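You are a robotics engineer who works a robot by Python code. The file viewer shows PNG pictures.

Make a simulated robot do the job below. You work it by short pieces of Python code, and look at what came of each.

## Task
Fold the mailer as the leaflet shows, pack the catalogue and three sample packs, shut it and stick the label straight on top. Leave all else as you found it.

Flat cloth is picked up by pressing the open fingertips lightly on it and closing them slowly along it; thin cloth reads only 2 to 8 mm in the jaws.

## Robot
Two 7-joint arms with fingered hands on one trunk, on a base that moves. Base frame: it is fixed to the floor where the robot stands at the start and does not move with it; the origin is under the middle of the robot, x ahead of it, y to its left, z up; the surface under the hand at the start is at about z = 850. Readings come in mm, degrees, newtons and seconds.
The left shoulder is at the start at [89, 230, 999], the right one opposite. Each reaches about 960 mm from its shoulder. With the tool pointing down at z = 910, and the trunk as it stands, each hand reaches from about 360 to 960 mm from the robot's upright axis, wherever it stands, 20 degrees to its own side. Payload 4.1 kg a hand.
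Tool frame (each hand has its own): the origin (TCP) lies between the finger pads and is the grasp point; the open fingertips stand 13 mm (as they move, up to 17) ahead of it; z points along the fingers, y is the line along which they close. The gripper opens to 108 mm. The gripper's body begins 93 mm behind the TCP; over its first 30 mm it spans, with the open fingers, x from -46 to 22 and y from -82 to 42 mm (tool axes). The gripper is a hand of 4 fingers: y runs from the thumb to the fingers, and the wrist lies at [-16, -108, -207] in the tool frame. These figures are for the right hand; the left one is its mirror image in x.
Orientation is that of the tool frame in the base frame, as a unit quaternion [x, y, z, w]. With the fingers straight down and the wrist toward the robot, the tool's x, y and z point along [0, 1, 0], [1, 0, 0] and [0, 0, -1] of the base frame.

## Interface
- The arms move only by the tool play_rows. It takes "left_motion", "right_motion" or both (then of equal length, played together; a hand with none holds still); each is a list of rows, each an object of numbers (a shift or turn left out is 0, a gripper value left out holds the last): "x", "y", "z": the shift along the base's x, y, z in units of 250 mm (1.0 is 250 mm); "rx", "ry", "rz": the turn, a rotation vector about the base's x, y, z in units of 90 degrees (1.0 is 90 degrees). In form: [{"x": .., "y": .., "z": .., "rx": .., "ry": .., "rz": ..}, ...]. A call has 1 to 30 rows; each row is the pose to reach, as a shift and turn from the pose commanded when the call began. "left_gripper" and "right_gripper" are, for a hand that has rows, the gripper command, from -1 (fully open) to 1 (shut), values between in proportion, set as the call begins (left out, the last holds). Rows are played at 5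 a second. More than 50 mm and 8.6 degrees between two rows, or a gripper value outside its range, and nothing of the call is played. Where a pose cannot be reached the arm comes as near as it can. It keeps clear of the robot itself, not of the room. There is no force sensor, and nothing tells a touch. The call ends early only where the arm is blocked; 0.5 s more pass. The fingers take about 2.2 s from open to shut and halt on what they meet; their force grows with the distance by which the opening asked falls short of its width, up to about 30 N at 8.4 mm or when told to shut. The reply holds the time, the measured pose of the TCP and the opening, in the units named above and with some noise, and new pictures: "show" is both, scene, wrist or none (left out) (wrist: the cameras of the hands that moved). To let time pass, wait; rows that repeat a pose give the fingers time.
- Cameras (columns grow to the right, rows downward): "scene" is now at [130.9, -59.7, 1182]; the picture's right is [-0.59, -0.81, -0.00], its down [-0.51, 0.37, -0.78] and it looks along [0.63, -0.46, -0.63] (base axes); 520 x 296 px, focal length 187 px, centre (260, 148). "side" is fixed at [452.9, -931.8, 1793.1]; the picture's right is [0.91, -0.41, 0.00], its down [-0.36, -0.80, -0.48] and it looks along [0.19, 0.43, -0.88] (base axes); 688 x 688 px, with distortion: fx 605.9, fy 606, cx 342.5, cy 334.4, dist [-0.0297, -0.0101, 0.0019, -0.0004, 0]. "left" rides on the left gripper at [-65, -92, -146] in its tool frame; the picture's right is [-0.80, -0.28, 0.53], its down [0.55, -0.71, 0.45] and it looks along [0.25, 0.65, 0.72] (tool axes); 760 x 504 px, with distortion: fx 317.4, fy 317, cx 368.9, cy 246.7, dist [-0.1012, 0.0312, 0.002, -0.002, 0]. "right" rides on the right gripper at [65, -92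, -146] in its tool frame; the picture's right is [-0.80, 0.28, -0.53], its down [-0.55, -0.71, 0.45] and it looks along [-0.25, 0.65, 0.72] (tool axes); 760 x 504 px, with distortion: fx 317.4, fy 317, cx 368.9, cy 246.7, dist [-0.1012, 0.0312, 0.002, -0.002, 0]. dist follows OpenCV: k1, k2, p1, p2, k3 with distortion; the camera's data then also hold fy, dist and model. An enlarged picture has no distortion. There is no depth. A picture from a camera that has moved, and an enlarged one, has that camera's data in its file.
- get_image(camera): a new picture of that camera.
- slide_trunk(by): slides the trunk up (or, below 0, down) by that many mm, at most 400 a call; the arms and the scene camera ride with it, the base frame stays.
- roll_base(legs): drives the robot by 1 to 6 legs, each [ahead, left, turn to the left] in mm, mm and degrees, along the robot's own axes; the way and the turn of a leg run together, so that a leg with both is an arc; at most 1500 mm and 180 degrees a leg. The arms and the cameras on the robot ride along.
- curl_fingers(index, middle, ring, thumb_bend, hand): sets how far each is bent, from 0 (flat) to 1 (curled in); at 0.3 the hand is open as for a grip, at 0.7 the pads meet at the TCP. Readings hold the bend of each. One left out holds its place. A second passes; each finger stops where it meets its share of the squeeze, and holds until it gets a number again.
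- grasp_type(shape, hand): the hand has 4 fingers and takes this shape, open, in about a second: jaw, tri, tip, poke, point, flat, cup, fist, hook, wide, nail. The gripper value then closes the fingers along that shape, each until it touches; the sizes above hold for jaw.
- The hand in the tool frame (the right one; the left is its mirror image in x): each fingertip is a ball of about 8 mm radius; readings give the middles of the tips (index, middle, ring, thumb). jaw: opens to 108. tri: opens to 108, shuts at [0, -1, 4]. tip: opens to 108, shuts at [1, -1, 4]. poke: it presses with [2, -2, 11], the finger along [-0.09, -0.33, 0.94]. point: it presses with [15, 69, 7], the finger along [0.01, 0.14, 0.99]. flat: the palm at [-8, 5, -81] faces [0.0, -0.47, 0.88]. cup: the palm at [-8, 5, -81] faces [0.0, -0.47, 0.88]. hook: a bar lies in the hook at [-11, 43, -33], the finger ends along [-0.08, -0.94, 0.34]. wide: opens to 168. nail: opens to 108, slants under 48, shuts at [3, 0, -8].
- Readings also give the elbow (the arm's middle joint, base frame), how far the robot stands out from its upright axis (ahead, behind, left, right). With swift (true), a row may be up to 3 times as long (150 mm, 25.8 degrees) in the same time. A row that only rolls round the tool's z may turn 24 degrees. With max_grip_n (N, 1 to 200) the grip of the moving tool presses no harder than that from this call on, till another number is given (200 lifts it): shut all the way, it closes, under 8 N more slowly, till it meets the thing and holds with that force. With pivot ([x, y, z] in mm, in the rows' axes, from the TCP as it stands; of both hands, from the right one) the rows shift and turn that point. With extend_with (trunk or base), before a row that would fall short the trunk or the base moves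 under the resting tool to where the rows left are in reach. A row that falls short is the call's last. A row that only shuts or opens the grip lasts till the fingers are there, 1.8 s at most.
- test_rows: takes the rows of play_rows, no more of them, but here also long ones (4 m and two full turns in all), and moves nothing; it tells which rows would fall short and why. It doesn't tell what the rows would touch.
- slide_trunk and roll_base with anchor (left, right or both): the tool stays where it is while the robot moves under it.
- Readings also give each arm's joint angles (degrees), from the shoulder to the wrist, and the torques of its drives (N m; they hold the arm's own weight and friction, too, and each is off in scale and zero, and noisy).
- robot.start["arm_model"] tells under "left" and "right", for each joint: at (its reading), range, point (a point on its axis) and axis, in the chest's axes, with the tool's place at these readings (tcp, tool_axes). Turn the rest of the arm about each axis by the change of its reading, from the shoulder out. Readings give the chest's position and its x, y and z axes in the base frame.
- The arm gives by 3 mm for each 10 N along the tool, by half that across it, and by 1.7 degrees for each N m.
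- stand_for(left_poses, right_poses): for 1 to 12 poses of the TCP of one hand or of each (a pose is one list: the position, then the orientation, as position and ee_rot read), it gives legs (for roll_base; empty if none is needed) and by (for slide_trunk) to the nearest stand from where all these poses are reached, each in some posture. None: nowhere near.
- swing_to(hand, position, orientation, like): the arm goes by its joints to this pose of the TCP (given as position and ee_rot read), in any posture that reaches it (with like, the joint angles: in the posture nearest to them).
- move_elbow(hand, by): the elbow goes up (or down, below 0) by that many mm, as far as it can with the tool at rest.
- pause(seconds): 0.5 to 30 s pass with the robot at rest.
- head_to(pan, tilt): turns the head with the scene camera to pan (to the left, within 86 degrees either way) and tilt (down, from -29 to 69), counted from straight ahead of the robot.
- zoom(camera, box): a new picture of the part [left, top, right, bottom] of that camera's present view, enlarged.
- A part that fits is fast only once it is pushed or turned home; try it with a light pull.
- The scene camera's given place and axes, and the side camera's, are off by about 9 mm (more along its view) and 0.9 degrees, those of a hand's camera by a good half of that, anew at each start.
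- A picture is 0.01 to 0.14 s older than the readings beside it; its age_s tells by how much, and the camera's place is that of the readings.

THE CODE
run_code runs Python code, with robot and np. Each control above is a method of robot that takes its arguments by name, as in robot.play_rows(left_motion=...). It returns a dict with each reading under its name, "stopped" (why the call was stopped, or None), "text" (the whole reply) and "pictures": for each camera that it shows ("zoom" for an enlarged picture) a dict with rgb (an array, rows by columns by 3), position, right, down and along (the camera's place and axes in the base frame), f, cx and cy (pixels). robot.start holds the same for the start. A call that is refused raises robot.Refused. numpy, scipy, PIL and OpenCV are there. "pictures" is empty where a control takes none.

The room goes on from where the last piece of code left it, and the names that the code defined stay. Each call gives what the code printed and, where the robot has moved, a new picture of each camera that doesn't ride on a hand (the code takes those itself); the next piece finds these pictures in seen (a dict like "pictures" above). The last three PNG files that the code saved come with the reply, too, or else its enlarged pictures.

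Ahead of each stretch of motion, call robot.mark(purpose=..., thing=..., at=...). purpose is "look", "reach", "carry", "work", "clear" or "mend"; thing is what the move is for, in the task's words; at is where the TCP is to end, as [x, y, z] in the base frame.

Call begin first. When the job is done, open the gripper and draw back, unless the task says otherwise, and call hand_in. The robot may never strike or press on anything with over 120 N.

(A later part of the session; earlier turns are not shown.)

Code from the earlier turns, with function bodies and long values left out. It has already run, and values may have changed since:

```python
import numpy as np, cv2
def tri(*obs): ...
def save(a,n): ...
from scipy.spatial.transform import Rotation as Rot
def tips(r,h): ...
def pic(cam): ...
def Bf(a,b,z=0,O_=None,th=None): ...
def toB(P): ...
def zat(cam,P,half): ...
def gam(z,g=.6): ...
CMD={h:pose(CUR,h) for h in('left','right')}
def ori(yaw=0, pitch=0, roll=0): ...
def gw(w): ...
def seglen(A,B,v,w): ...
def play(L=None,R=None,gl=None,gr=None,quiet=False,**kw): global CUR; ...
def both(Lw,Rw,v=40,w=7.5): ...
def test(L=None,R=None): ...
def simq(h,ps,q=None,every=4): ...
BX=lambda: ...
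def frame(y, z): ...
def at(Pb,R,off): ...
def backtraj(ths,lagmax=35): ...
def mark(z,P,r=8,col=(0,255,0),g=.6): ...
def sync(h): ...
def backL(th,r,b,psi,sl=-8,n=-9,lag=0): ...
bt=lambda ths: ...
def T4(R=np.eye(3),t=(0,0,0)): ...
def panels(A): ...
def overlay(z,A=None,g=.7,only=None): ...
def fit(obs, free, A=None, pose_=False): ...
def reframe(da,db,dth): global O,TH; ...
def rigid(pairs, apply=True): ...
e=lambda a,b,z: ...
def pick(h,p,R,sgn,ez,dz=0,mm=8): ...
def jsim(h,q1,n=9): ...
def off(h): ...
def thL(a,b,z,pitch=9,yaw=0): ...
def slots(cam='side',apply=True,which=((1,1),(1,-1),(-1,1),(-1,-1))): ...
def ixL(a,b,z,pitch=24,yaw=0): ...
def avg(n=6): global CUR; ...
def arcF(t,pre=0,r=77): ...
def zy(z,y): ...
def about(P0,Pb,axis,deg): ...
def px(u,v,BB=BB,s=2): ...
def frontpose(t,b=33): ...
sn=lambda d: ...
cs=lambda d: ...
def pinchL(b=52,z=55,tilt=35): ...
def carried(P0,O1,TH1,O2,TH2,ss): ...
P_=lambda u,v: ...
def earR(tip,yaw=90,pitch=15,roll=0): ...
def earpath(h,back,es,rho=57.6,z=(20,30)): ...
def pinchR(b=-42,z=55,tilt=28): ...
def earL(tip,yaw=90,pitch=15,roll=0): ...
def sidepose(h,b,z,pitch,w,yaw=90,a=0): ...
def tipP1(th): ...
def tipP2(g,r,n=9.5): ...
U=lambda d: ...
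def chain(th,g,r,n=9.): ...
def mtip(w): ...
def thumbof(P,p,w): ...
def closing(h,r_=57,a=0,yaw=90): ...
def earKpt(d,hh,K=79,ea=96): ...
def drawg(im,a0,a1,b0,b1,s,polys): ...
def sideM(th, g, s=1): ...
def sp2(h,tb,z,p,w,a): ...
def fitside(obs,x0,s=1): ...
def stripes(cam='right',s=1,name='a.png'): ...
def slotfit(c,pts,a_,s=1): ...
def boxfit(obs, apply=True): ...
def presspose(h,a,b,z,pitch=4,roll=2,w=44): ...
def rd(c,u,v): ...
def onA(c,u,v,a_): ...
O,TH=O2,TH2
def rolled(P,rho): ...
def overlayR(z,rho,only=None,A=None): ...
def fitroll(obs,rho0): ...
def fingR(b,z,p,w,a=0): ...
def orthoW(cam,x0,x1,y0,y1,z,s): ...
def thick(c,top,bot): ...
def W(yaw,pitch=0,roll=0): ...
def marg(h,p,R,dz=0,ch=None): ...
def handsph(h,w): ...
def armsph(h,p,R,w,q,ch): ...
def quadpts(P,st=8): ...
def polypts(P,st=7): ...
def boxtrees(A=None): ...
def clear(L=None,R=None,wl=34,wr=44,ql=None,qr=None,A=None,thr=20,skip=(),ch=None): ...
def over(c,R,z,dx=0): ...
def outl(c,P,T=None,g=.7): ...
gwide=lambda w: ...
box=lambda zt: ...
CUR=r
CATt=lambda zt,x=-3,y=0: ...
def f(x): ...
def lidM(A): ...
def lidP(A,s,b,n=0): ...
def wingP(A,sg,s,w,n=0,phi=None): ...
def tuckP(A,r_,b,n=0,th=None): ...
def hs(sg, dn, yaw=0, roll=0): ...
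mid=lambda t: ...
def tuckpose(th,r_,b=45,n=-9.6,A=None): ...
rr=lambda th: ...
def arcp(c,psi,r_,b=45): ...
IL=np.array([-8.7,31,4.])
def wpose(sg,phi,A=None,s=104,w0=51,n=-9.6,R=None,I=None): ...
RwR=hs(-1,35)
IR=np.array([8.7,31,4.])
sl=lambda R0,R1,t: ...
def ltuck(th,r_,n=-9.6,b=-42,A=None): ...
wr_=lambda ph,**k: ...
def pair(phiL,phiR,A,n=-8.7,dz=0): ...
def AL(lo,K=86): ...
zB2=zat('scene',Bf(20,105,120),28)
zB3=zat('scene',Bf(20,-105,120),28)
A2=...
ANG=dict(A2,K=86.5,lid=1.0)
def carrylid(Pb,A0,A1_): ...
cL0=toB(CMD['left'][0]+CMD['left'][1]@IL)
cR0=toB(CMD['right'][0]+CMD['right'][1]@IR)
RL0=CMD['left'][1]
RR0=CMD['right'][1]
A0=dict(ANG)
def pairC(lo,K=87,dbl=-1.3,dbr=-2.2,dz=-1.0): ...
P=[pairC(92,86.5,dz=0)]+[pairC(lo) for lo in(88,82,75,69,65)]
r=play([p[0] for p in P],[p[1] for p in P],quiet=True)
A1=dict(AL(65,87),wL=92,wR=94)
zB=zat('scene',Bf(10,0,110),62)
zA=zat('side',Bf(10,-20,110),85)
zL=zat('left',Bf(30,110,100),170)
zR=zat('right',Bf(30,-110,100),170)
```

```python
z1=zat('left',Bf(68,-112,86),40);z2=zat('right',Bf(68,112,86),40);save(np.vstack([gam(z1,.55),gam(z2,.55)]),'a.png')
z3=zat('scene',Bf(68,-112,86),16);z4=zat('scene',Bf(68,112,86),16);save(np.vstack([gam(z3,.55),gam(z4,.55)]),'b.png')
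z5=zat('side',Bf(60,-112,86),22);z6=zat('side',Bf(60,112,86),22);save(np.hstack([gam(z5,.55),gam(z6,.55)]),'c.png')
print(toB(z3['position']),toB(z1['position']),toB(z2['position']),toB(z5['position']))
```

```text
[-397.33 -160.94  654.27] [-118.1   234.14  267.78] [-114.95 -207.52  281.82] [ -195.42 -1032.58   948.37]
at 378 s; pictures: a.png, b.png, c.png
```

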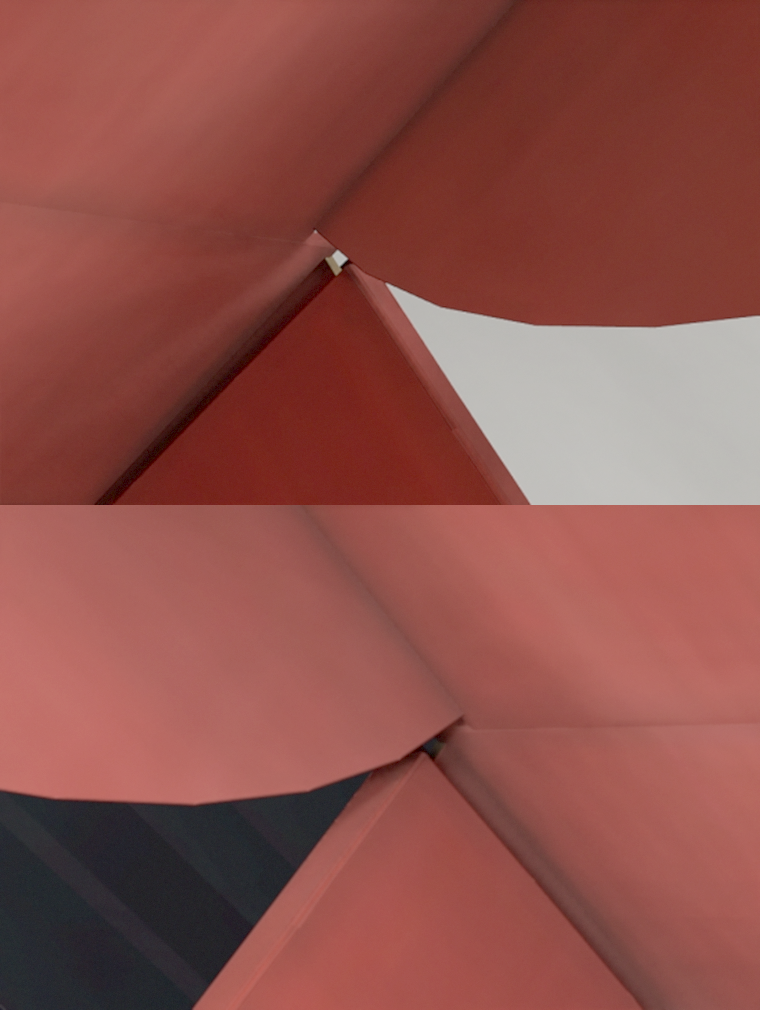

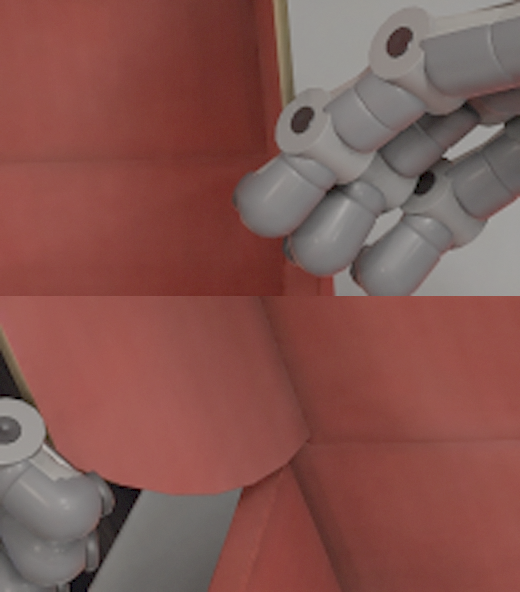

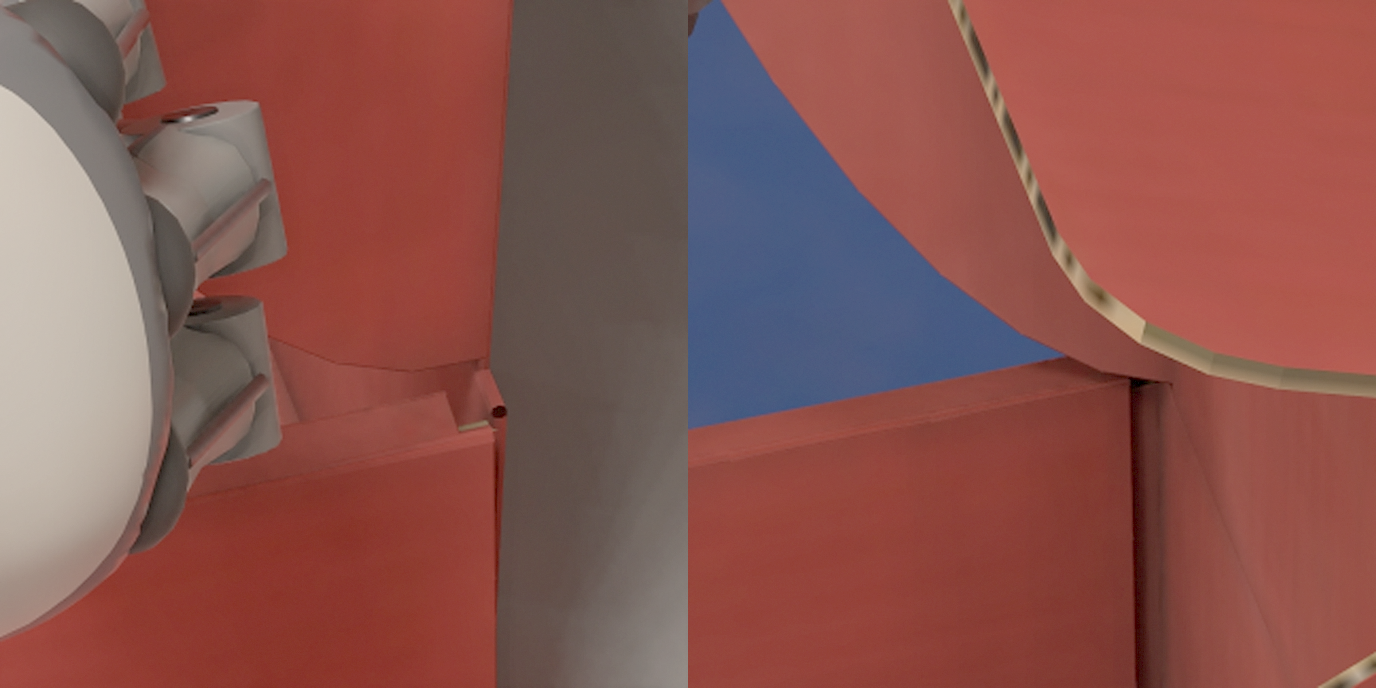

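```python
for nm,ob in(('R root',((z1,316,230),(z5,482,358))),('R strip',((z1,344,263),(z5,444,393))),('R v1',((z1,367,274),(z5,414,371))),('R v2',((z1,440,306),(z5,345,364))),('L root',((z2,464,212),(z4,310,143))),('L strip',((z2,424,247),(z4,289,166),(z6,443,378)))):
    X,res=tri(*ob);print(nm,np.round(toB(X),1),res)
zA=zat('side',Bf(30,-20,120),85);zB=zat('scene',Bf(20,0,130),70);save(gam(zA,.7),'a.png');save(gam(zB,.7),'b.png')
print(CUR['left_fingertips'],CUR['right_fingertips'])
```

```text
R root [  77.7 -111.7   79.8] [0.6, 0.6]
R strip [  72.  -114.8   78.7] [0.0, 0.0]
R v1 [  67.9 -113.4   81.7] [0.5, 0.5]
R v2 [  57.9 -115.5   87.3] [0.6, 0.6]
L root [ 74.6 103.9  85.1] [1.2, 1.2]
L strip [ 72.1 110.   81.4] [1.9, 2.3, 1.6]
[[-8.5, 29.9, 3.7], [9.4, 31.0, 3.7], [27.0, 31.0, 0.5], [2.4, -30.3, 3.0]] [[7.9, 29.3, 4.1], [-9.8, 30.9, 3.9], [-27.9, 31.9, 0.5], [-3.4, -31.3, 2.7]]
at 378 s; pictures: a.png, b.png
```

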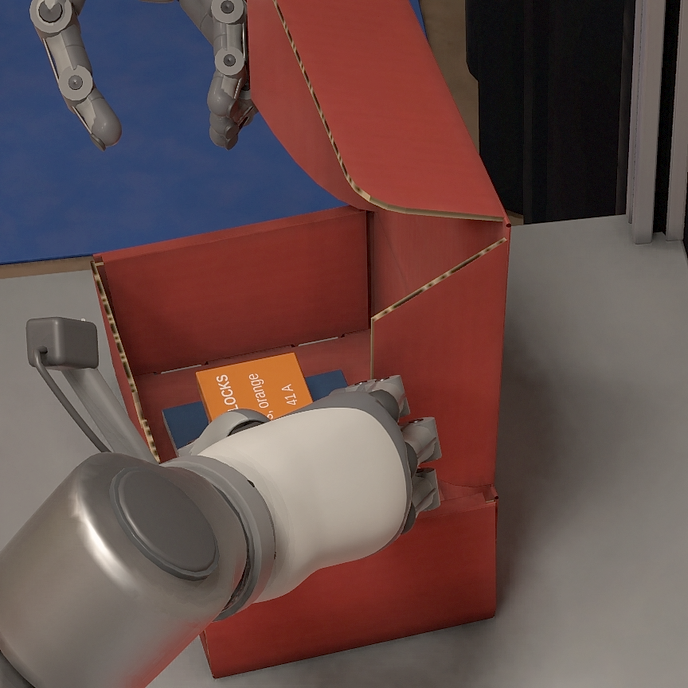

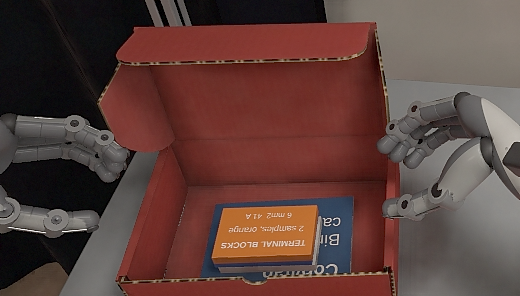

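```python
boxfit([(zA,(-78,-122.5,0),213,677),(zA,(78,-122.5,0),494,615),(zA,(-79,119,78),93,262)])
A2,_=fit([(zA,'lid',3,508,224),(zB,'lid',3,377,23),(zB,'lid',2,134,28),(z1,'lid',0,316,237),(z5,'lid',0,484,372),(zA,'wR',4,373,319),(zB,'wL',4,99,100),(zA,'tuck',4,362,196)],['K','lid','wL','wR','tuck'],dict(ANG,K=89,lid=-2,wL=75,wR=85))
save(overlay(zA,A2,only=['lid','tuck','wR','wL','oR','oL']),'a.png');save(overlay(zB,A2,only=['lid','tuck','wL','wR','F']),'b.png')
```

```text
fit [-1.07  0.3  -0.39] [-0.1  1.1  0.9  0.6 -0.8 -1.9]
{'K': 88.2, 'lid': -3.3, 'wL': 76.1, 'wR': 80.3, 'tuck': 82.9} res mm [ 2.6  0.5 -4.  -1.4 -1.2 -1.2 -2.  -0.2 -1.6 -0.9  1.7 -1.1 -0.1  0.4 -5.2 -0.8]
at 378 s; pictures: a.png, b.png
```

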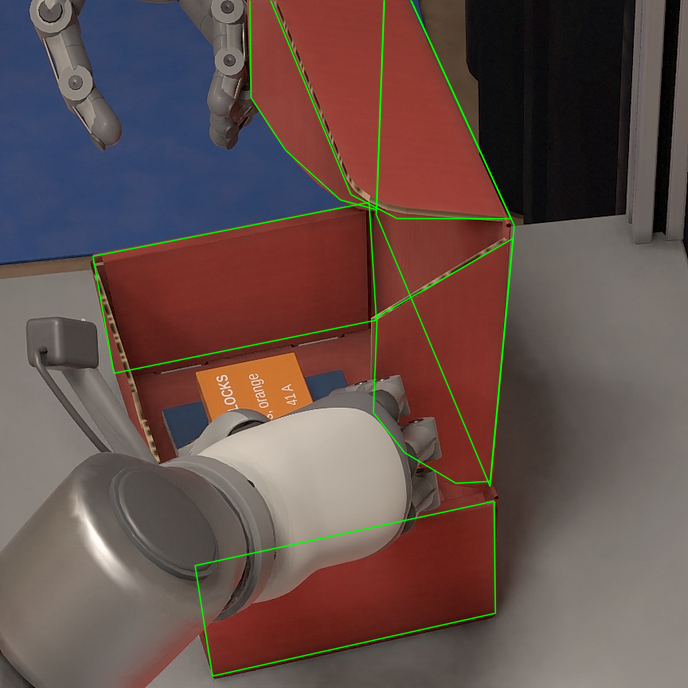

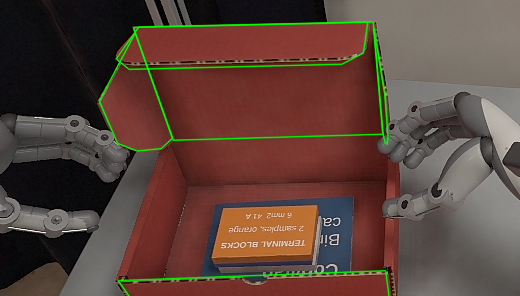

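```python
ANG=dict(A2,K=88.5,lid=-3,tuck=80,wL=66,wR=72)
MLr=np.array([9.7,42.5,4.]);THL=np.array([5,-42.5,2.7])
def Lride(A,bt=116.5,n=-9.3,r_=30,frac=1.0):
    psi=A['K']+A['lid']+A['tuck']-90
    R=Rot.from_rotvec(e(0,1,0)*np.radians((90-psi)*frac)).as_matrix()@ori(-90,45)
    return at(tuckP(A,r_,bt-61.0,n),R,MLr)
def Rwing(A,b=-122.3,s=104,w=39):
    P=wingP(A,-1,s,w,0,90);P[1]=b
    return at(P,RwR,IR)
def AA(lo,th,K=88.5,w=92): return dict(ANG,K=K,lid=180-lo-K,tuck=th,wL=w,wR=w)
preL=Lride(ANG,bt=144,n=-15)
R0l=CMD['left'][1]
Lw=[(CMD['left'][0]+e(0,38,6),R0l),at((28,175,215),sl(R0l,preL[1],.45),IL),at((52,120,262),sl(R0l,preL[1],.92),MLr),preL]
Rw=[(CMD['right'][0]+e(0,-30,4),RwR),Rwing(ANG,b=-149,w=50),Rwing(ANG,b=-139,w=39)]
Lp,Rp=both(Lw,Rw,v=26,w=8);print(len(Lp))
q=clear(Lp,Rp,wl=lambda i:min(69,46+8*i),wr=46,thr=9);test(Lp,Rp);simq('left',Lp)
for lo,th in((94.5,81),(85,88),(70,90),(55,90),(42,90)):
    A=AA(lo,th);P=Lride(A);tb=toB(P[0]+P[1]@THL);M=np.linalg.inv(lidM(A))@np.r_[tb,1]
    print(lo,'thumb',np.round(tb),'s,w',np.round(M[[0,2]]));q=clear([P],[Rwing(A)],wl=69,wr=46,A=A,thr=9,ql=q['left'],qr=q['right'])
```

```text
14
0 l1-wL 6; r1-wR 1
1 r0-wR 7
13 l0-tuck 6; l15-wL 3; r0-wR 6
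q {'left': [16, 67, -25, 75, -25, 79, 93], 'right': [54, 38, -78, 113, 13, -31, 121]}
every row is in reach
left fingertips at the last pose, as now bent (base frame): [[825.0, 156.0, 1094.0], [842.0, 153.0, 1090.0], [860.0, 153.0, 1089.0], [831.0, 199.0, 1050.0]]
right fingertips at the last pose, as now bent (base frame): [[799.0, -73.0, 1033.0], [799.0, -84.0, 1019.0], [798.0, -97.0, 1006.0], [738.0, -73.0, 1025.0]]
left 3 [-23  75 -12  98  -5  40 124] e 0 elbB [-404.  446.  355.] wrB [-96. 392. 229.]
left 7 [ -6  74 -17  83 -12  65 109] e 0 elbB [-340.  431.  338.] wrB [-13. 418. 259.]
left 11 [ 10  71 -21  77 -21  78  96] e 0 elbB [-276.  406.  326.] wrB [ 57. 374. 298.]
left 13 [ 16  67 -25  75 -25  79  93] e 0 elbB [-249.  386.  309.] wrB [ 82. 339. 288.]
94.5 thumb [ 45. 117. 186.] s,w [105.  42.]
0 l10-lid 7; l0-tuck -0; l15-wL -1; r0-wR 4
q {'left': [16, 66, -25, 78, -26, 75, 93], 'right': [54, 36, -78, 112, 12, -32, 122]}
85 thumb [ 34. 117. 174.] s,w [100.  36.]
0 l10-lid 7; l0-tuck -0; l15-wL -2; r0-wR 4
q {'left': [8, 65, -18, 85, -29, 70, 78], 'right': [52, 36, -78, 114, 10, -34, 122]}
70 thumb [ 12. 117. 159.] s,w [99. 35.]
0 l10-lid 7; l0-tuck -0; l15-wL -2; r0-wR 4
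q {'left': [-3, 62, -10, 93, -33, 67, 62], 'right': [48, 36, -79, 117, 6, -35, 122]}
55 thumb [ -6. 117. 139.] s,w [99. 35.]
0 l10-lid 7; l0-tuck -0; l15-wL -2; r0-wR 4
q {'left': [-10, 57, -5, 96, -37, 67, 46], 'right': [44, 36, -79, 117, 2, -35, 122]}
42 thumb [-18. 117. 118.] s,w [99. 35.]
0 l10-lid 7; l0-tuck -0; l15-wL -2; r0-wR 4
q {'left': [-14, 51, -2, 97, -41, 68, 32], 'right': [41, 36, -79, 116, -1, -34, 121]}
at 378 s; pictures: scene, side
```

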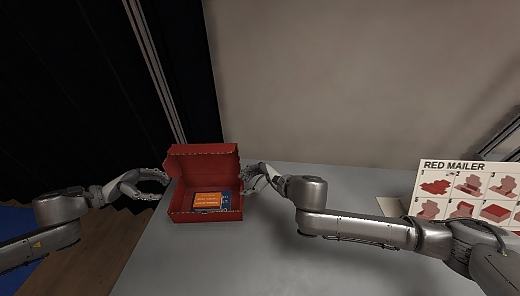

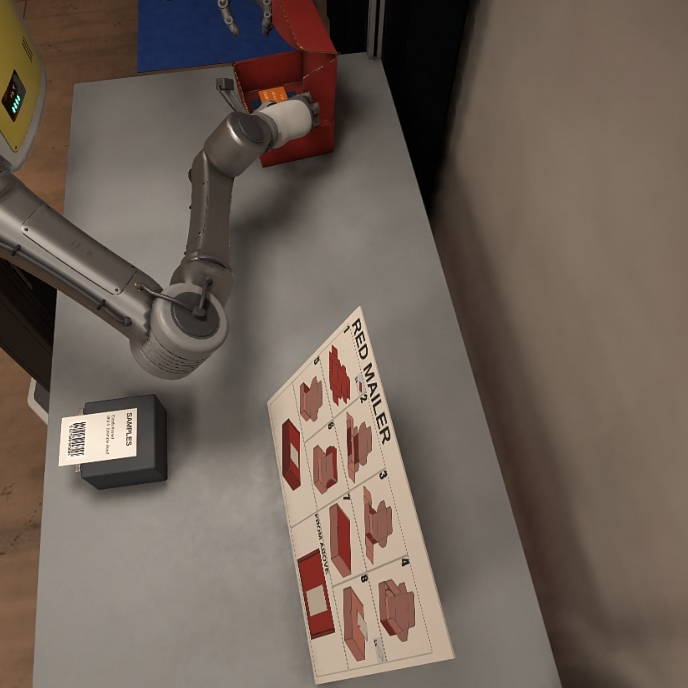

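```python
robot.mark(purpose='mend',thing='mailer lid and wings',at=preL[0].tolist())
r=play(Lp[:3],Rp[:3],quiet=True)
r=play(Lp[3:],Rp[3:],gl=gw(69));print(toB(tips(r,'left')),toB(tips(r,'right'))[0],r['left_fingertips'])
zA=zat('side',Bf(30,-20,120),85);zB=zat('scene',Bf(20,0,130),70);save(overlay(zA,only=['lid','tuck','wR','wL','oR','oL']),'a.png');save(overlay(zB,only=['lid','tuck','wL','wR','F']),'b.png')
zL=pic('left');save(overlay(zL,only=['lid','tuck','wL','wR','oL','oR']),'c.png')
```

```text
left err [-2.36 -0.18  0.56] 0.2
right err [ 1.    0.33 -1.32] 0.5
t 382.0 stopped None
left [830.1, 177.3, 1074.6] B [ 47.16 113.87 224.6 ] w 68.6 jaw q [14.9, 67.2, -23.8, 75.4, -24.4, 78.2, 92.8] elb [563.9, 483.1, 1159.4]
right [768.6, -77.2, 1030.8] B [  16.94 -146.21  180.8 ] w 47.0 wide q [53.9, 38.1, -78.1, 113.9, 12.3, -32.4, 121.6] elb [438.6, -516.7, 1144.2]
left joints allow a turn about the tool's z of: [260.0, -80.0]|right joints allow a turn about the tool's z of: [160.0, -360.0]
left err [-1.72 -2.01  0.48] 0.3
right err [-0.15  1.38  0.92] 0.5
[[ 44.91  81.11 253.08]
 [ 62.88  81.82 248.3 ]
 [ 80.89  84.01 247.23]
 [ 43.53 142.34 191.39]] [  46.82 -137.48  185.54] [[-9.5, 42.2, 4.2], [9.1, 41.7, 3.8], [26.8, 42.7, -0.2], [5.0, -43.5, 3.1]]
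at 382 s; pictures: scene, side, a.png, b.png, c.png
```

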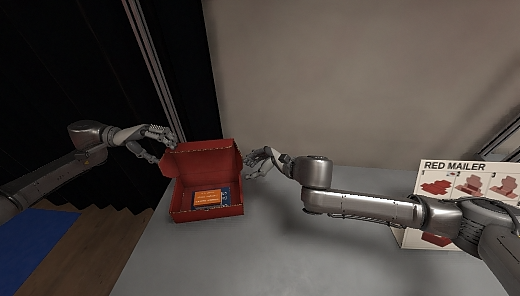

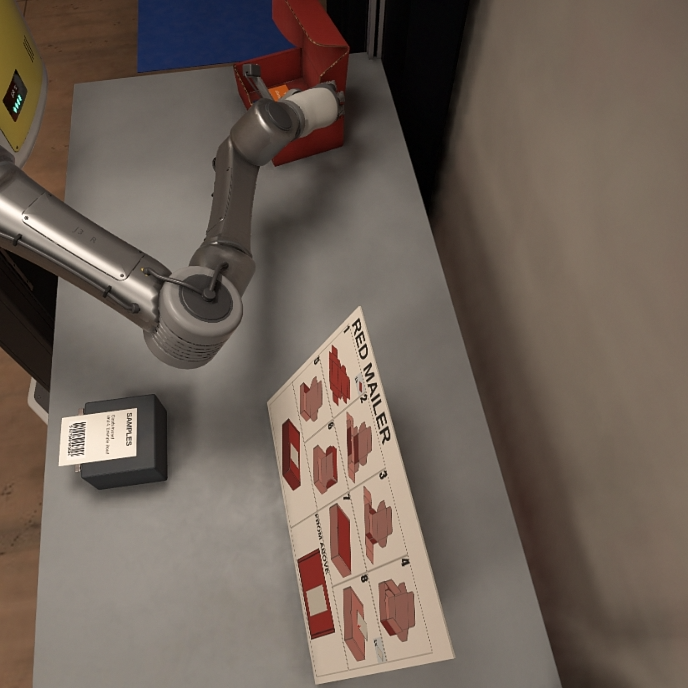

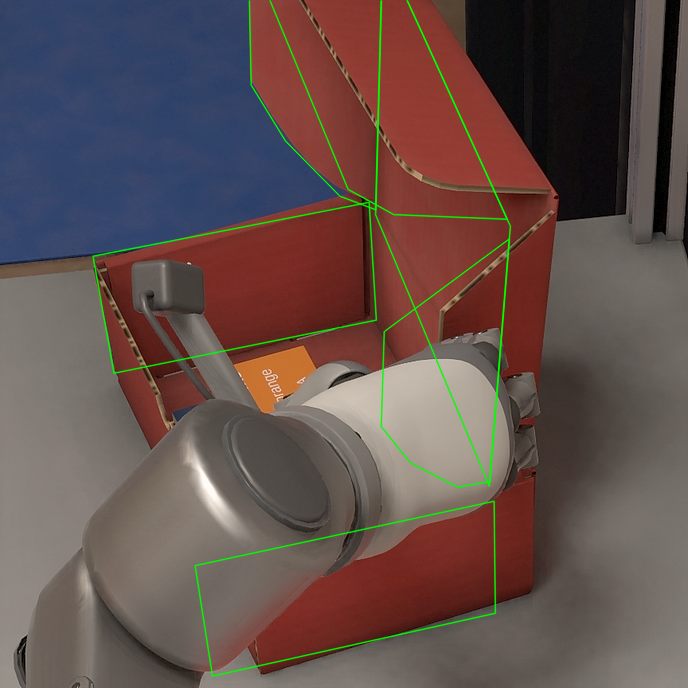

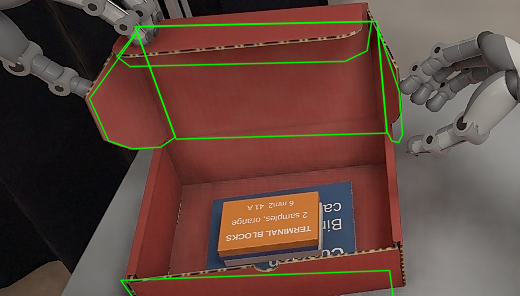

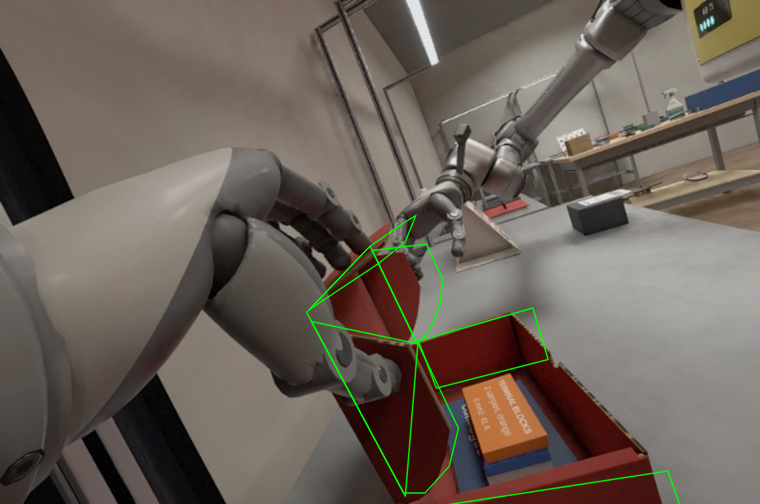

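```python
boxfit([(zA,(-78,-122.5,0),263,674),(zA,(78,-122.5,0),532,593),(zA,(-79,119,78),96,267),(zB,(-79,-119,78),401,247),(zB,(-79,119,78),125,278)])
print(O,TH)
A2,_=fit([(zA,'lid',3,556,197),(zB,'lid',3,368,4),(zA,'lid',0,527,462),(zA,'wR',4,441,311),(zB,'wL',4,87,91),(zA,'tuck',4,403,165),(zL,'wL',4,416,346)],['K','lid','wL','wR','tuck'],ANG)
save(overlay(zA,A2,only=['lid','tuck','wR','wL','oR','oL']),'a.png');save(overlay(zB,A2,only=['lid','tuck','wL','wR','F']),'b.png');save(overlay(zL,A2,only=['lid','tuck','wL','wR','oL','oR']),'c.png')
print(toB(tips(CUR,'left')),toB(tips(CUR,'right')))
```

```text
fit [12.21  1.37  5.67] [-1.1  1.4  0.5  0.5 -0.1 -0.3 -3.2 -1.4  2.1  0.8]
[781.79  69.86   0.  ] -1.291974404380995
{'K': 88.0, 'lid': -3.9, 'wL': 66.9, 'wR': 71.8, 'tuck': 78.2} res mm [ 1.5  1.3 -1.9 -1.4  0.   0.8  0.4 -0.5 -0.6  4.  -0.8 -0.2 -1.7 -0.7]
[[ 40.41  76.13 253.08]
 [ 58.36  75.05 248.3 ]
 [ 76.5   75.46 247.23]
 [ 45.08 137.19 191.39]] [[  20.73 -141.59  185.54]
 [  20.63 -152.71  170.46]
 [  20.34 -165.93  157.61]
 [ -41.01 -144.08  176.54]]
at 382 s; pictures: a.png, b.png, c.png
```

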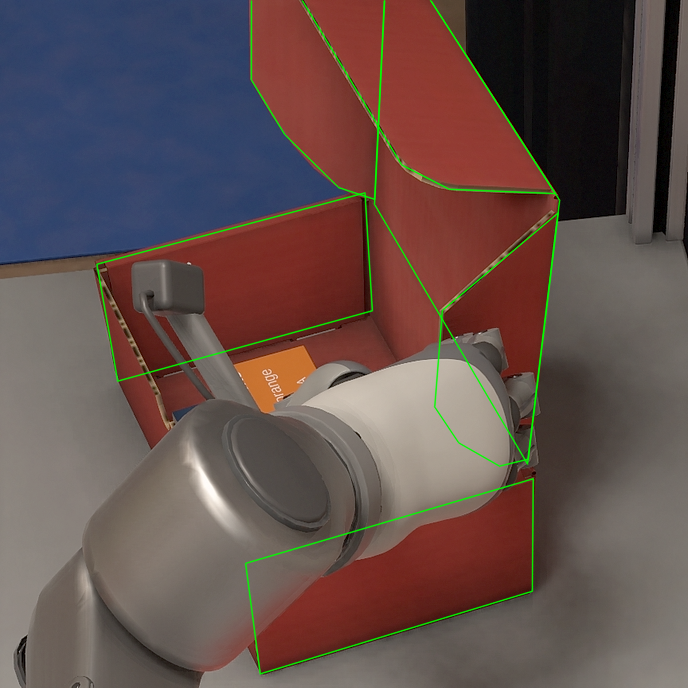

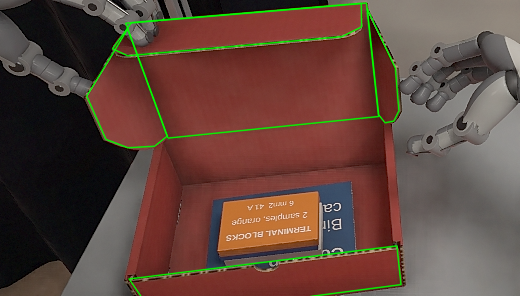

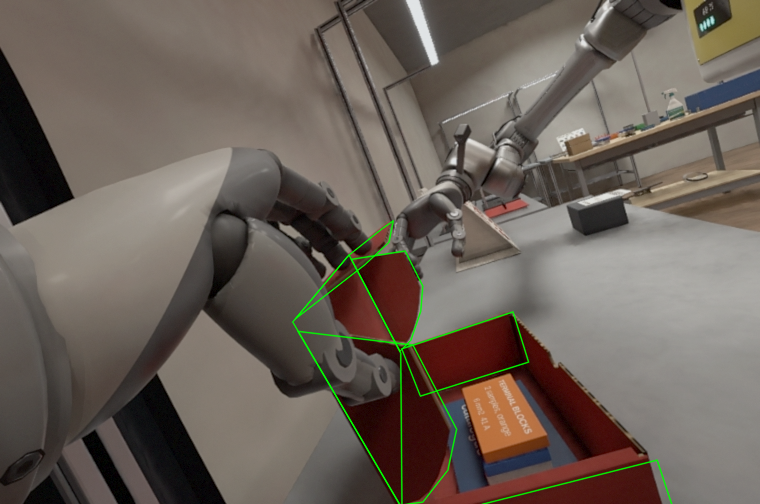

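```python
ANG=dict(A2);RwR=hs(-1,35)
preL=Lride(ANG,bt=138,n=-14)
Rw=[at((21,-153,185),RwR,IR),at((42,-150,186),RwR,IR),Rwing(ANG,b=-138,w=39)]
Lp,Rp=both([preL],Rw,v=12,w=3);print(len(Lp))
robot.mark(purpose='mend',thing='mailer lid and wings',at=Rwing(ANG)[0].tolist())
r=play(Lp,Rp,quiet=True);print(toB(tips(r,'left')),toB(tips(r,'right'))[0])
zA=zat('side',Bf(30,-20,120),85);zB=zat('scene',Bf(20,0,130),70);save(overlay(zA,only=['lid','tuck','wR','wL','oR','oL']),'a.png');save(overlay(zB,only=['lid','tuck','wL','wR','F']),'b.png')
zL=zat('left',Bf(60,100,220),120);save(mark(zL,tips(r,'left')),'c.png')
```

```text
6
left err [-1.34  0.35  0.31] 0.3
right err [-0.19  0.43  0.38] 0.6
[[ 50.73  77.35 253.9 ]
 [ 68.44  77.94 248.18]
 [ 86.38  79.99 246.17]
 [ 46.6  138.91 192.66]] [  50.29 -137.37  185.59]
at 384 s; pictures: scene, side, a.png, b.png, c.png
```

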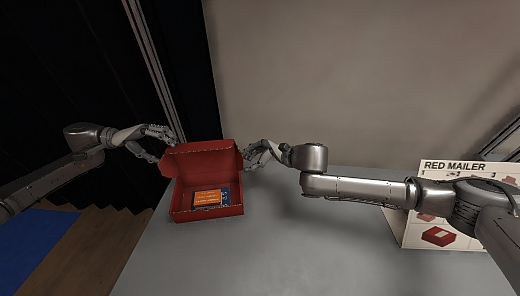

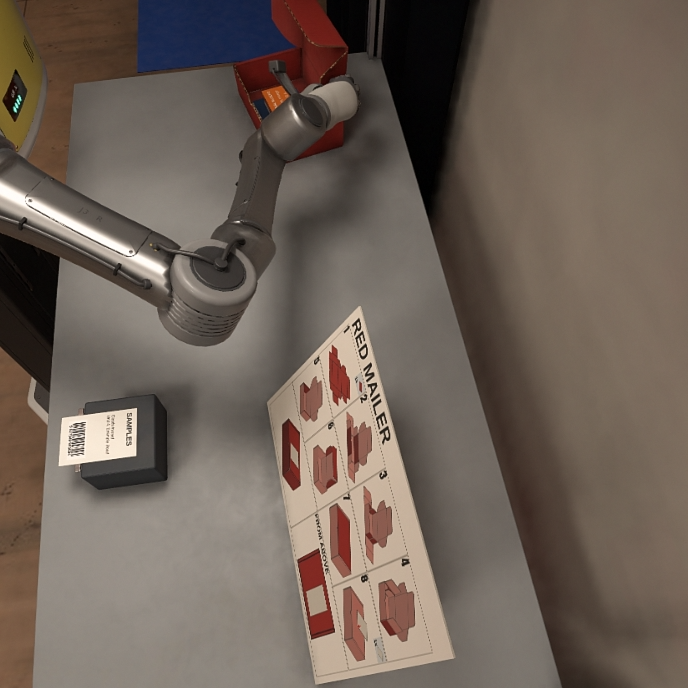

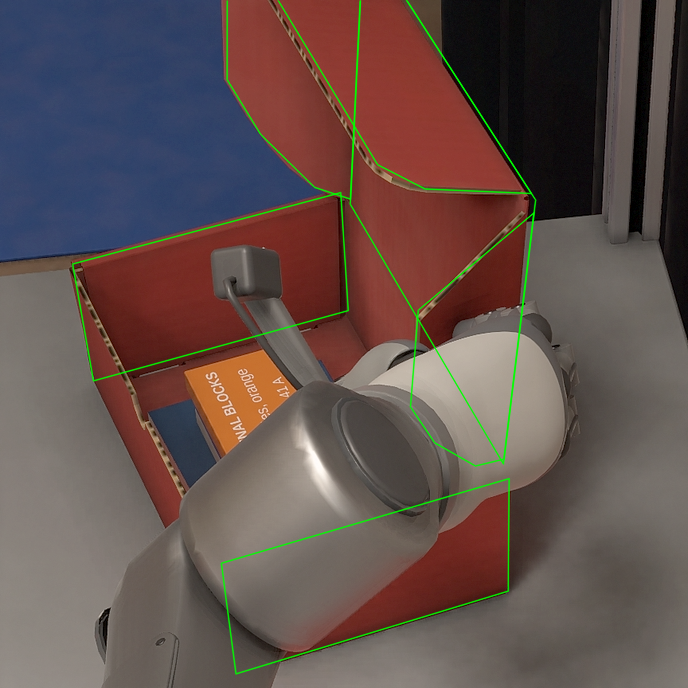

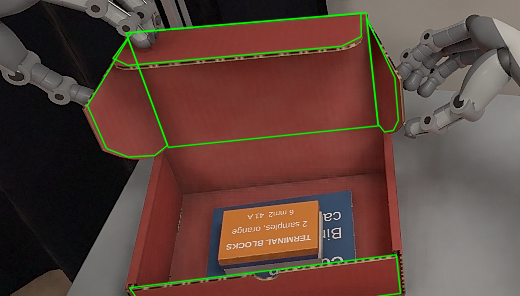

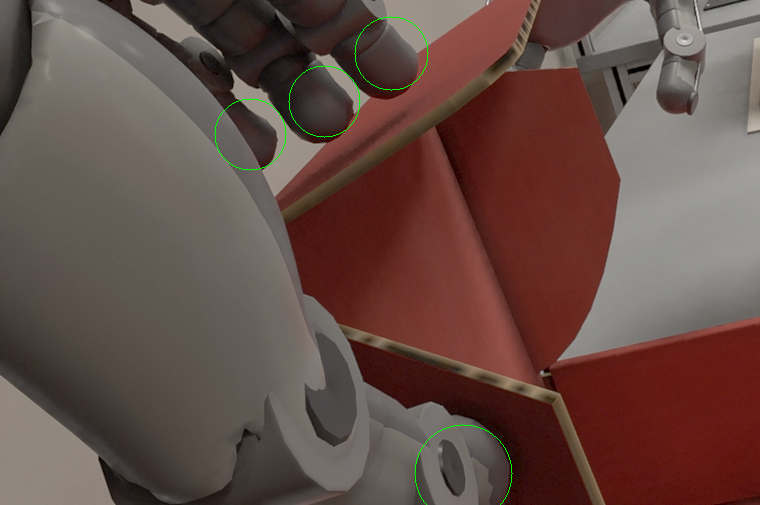

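```python
ANG.update(lid=-2.8,tuck=78.5)
Lp=[Lride(ANG,bt=b_,n=n_) for b_,n_ in((133,-14),(127.5,-13.5),(122,-13),(118,-11.5),(116.5,-8.5))]
Rp=[Rwing(ANG,b=b_) for b_ in(-134.5,-130.5,-126.5,-123.5,-122.3)]
robot.mark(purpose='work',thing='mailer lid and wings',at=Rwing(AA(45,90))[0].tolist())
r=play(Lp,Rp,quiet=True);print(toB(tips(r,'left')),toB(tips(r,'right'))[0])
A1=dict(ANG,wL=91,wR=91)
zA=zat('side',Bf(30,-20,120),85);zB=zat('scene',Bf(20,0,130),60);save(overlay(zA,A1,only=['lid','tuck','wR','wL','oR','oL']),'a.png');save(overlay(zB,A1,only=['lid','tuck','wL','wR','F']),'b.png')
zL=zat('left',Bf(40,110,120),170);zR=zat('right',Bf(40,-110,120),170);save(np.vstack([overlay(zL,A1,.6,only=['wL','iL']),overlay(zR,A1,.6,only=['wR','iR'])]),'c.png')
```

```text
left err [-0.97  0.55  1.08] 0.3
right err [-0.56 -1.03 -1.34] 0.6
[[ 46.05  56.18 248.73]
 [ 63.86  56.75 243.36]
 [ 81.84  58.8  241.71]
 [ 43.13 117.45 187.13]] [  47.77 -123.12  183.29]
at 385 s; pictures: scene, side, a.png, b.png, c.png
```

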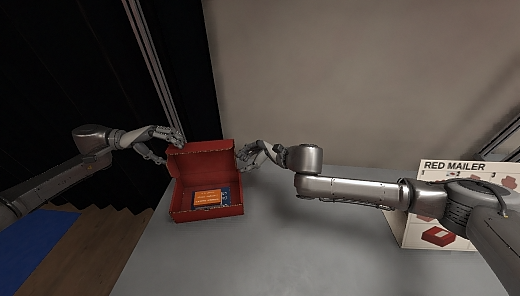

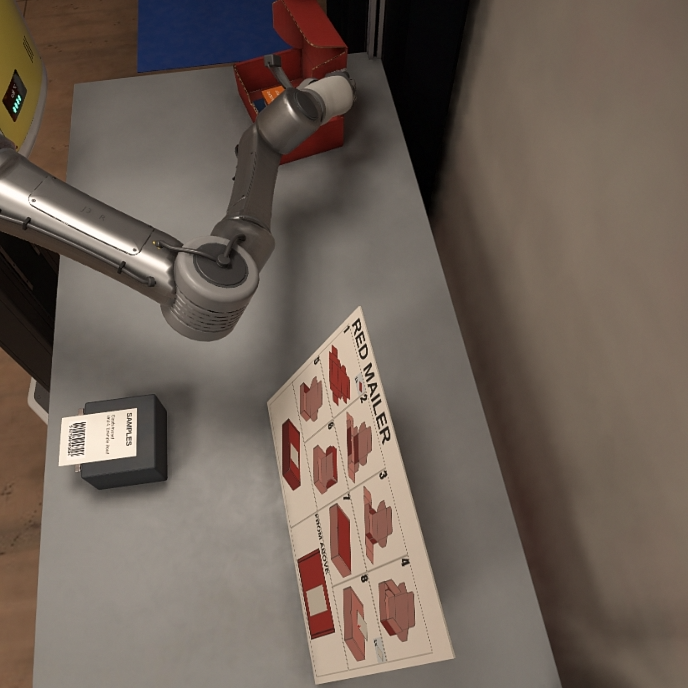

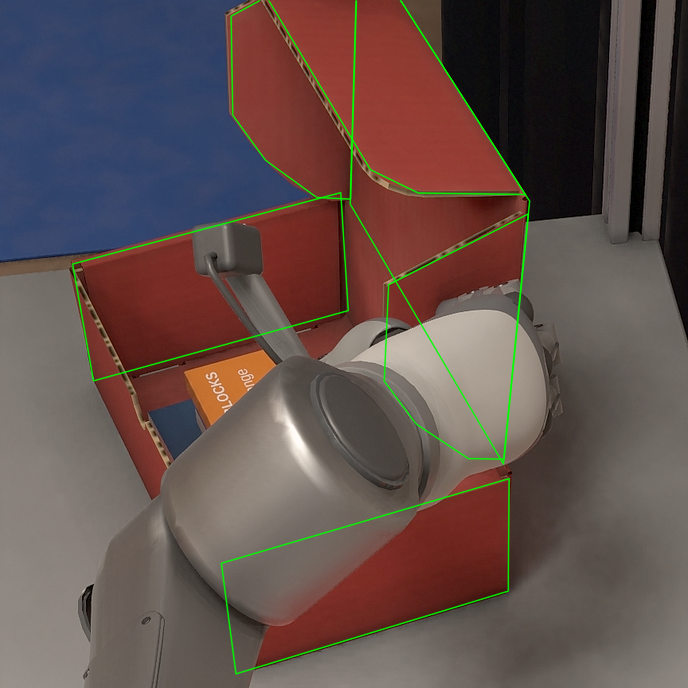

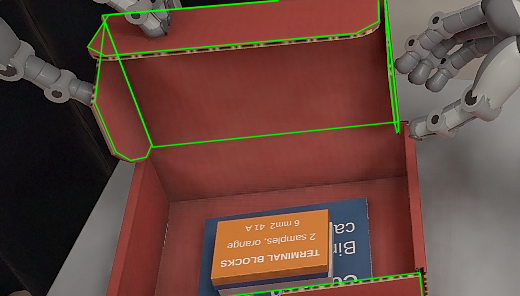

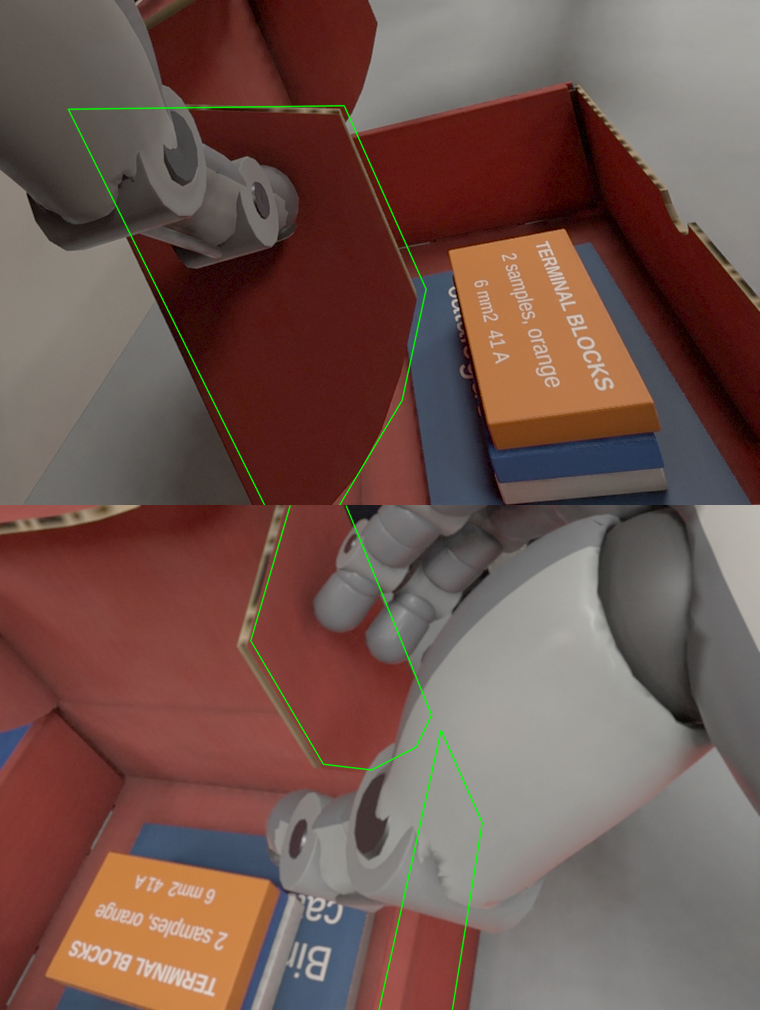

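```python
seq=[(93,83),(89,87),(83,89),(77,90),(71,90)]
Lp=[Lride(AA(lo,th,88.3),bt=115.2,n=-8.5) for lo,th in seq];Rp=[Rwing(AA(lo,th,88.3),b=-122.0) for lo,th in seq]
print([round(seglen(a_,b_,49,8.5),2) for a_,b_ in zip([CMD['left']]+Lp,Lp)])
r=play(Lp,Rp,quiet=True);print(toB(tips(r,'left')),toB(tips(r,'right'))[0])
A1=AA(71,90,88.3)
zA=zat('side',Bf(10,-20,120),85);zB=zat('scene',Bf(10,0,130),60);save(overlay(zA,A1,only=['lid','tuck','wR','wL','oR','oL']),'a.png');save(overlay(zB,A1,only=['lid','tuck','wL','wR','F']),'b.png')
zL=zat('left',Bf(30,110,110),190);zR=zat('right',Bf(30,-110,110),190);save(np.vstack([overlay(zL,A1,.6,only=['wL','iL']),overlay(zR,A1,.6,only=['wR','iR'])]),'c.png')
```

```text
[np.float64(0.75), np.float64(0.94), np.float64(0.94), np.float64(0.82), np.float64(0.71)]
left err [-0.27  1.06  1.65] 0.3
right err [ 0.9  -0.22 -1.57] 0.6
[[-18.35  57.88 210.1 ]
 [  0.1   57.01 216.44]
 [ 17.07  61.95 223.9 ]
 [ 12.29 113.48 162.34]] [   8.54 -122.43  161.42]
at 387 s; pictures: scene, side, a.png, b.png, c.png
```

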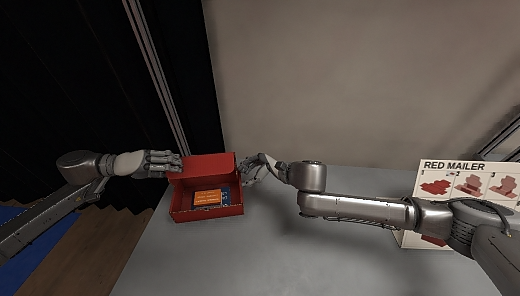

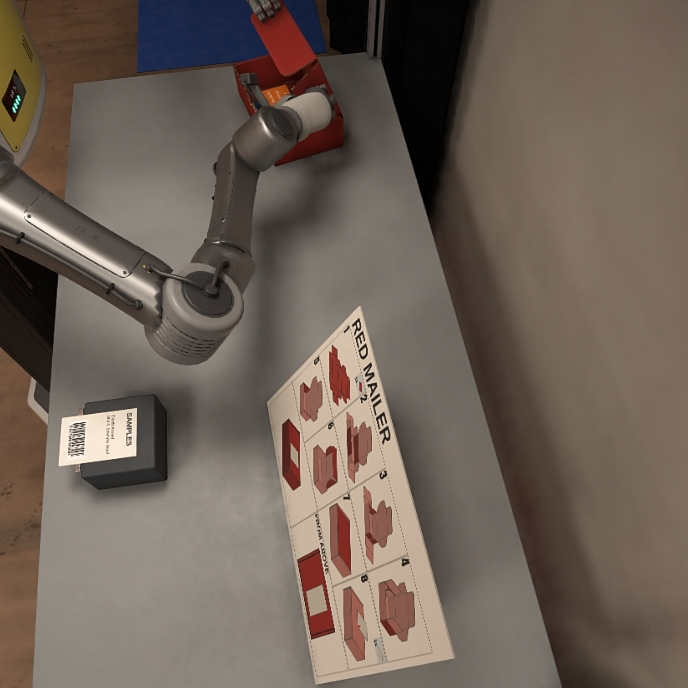

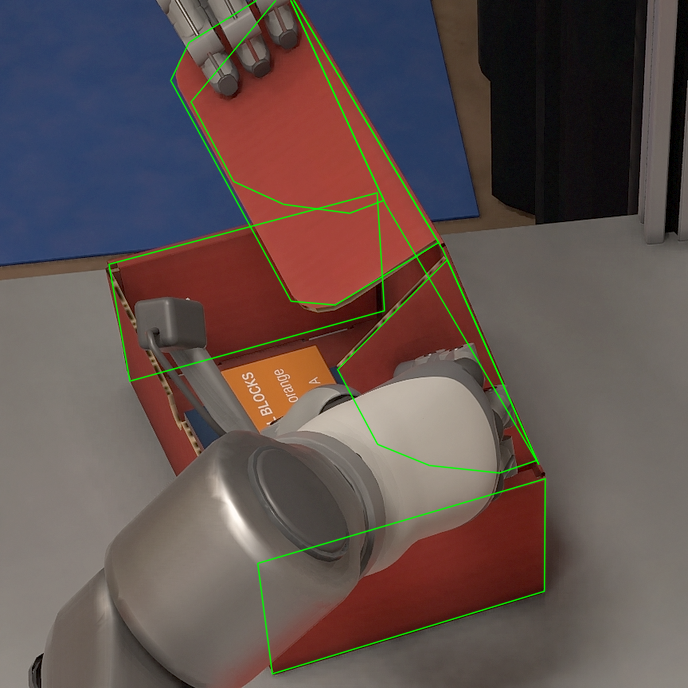

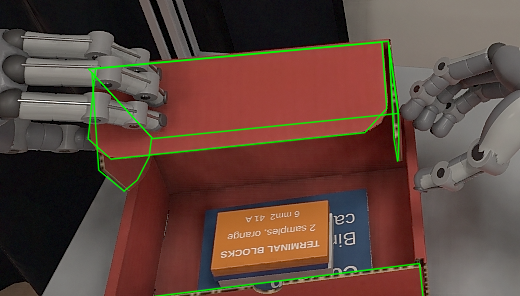

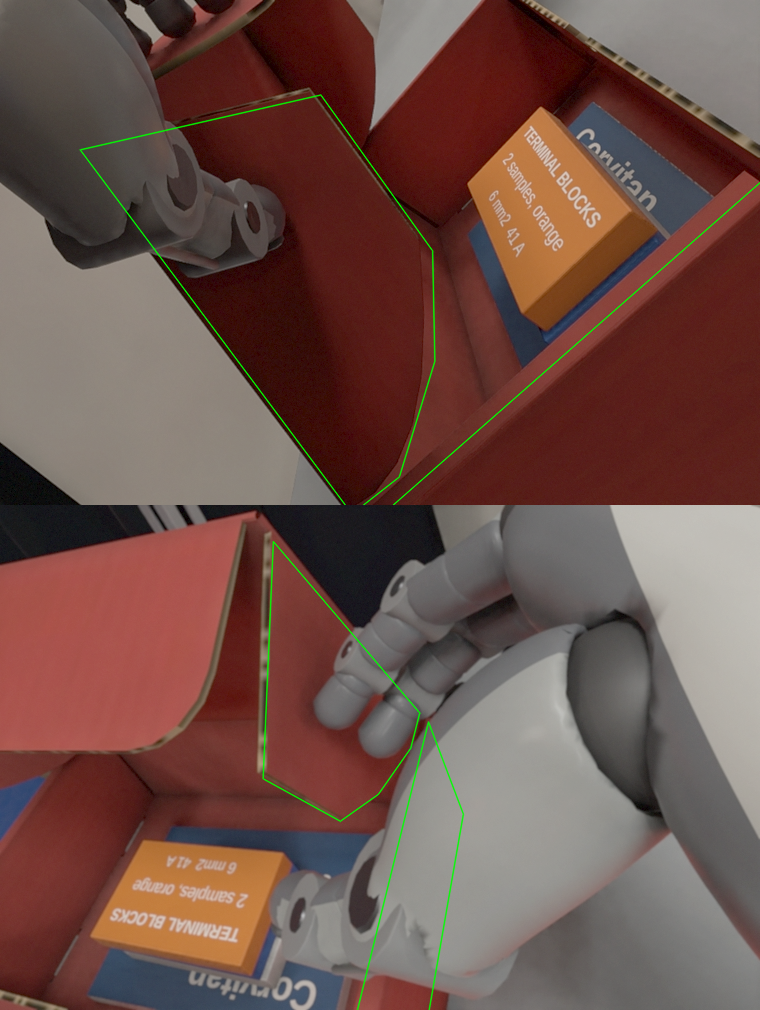

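```python
seq=[(66,90),(60,90),(54,89.5)]
Lp=[Lride(AA(lo,th,88.3),bt=115.9,n=-8.5) for lo,th in seq];Rp=[Rwing(AA(lo,th,88.3),b=-122.0) for lo,th in seq]
r=play(Lp,Rp,quiet=True);print(toB(tips(r,'left')),toB(tips(r,'right'))[0])
A1=AA(54,90,88.3)
zA=zat('side',Bf(0,-20,110),85);zB=zat('scene',Bf(0,0,110),60);save(overlay(zA,A1,only=['lid','tuck','wR','wL','oR','oL']),'a.png');save(overlay(zB,A1,only=['lid','tuck','wL','wR','F']),'b.png')
zL=zat('left',Bf(20,110,100),190);zR=zat('right',Bf(20,-110,100),190);save(np.vstack([gam(zL,.6),gam(zR,.6)]),'c.png')
```

```text
left err [-1.14  0.58  1.39] 0.2
right err [-0.13 -1.34 -0.65] 0.4
[[-53.4   58.13 176.08]
 [-37.51  57.18 187.38]
 [-23.31  62.05 199.35]
 [ -9.89 115.19 138.64]] [ -14.47 -123.51  138.04]
at 388 s; pictures: scene, side, a.png, b.png, c.png
```

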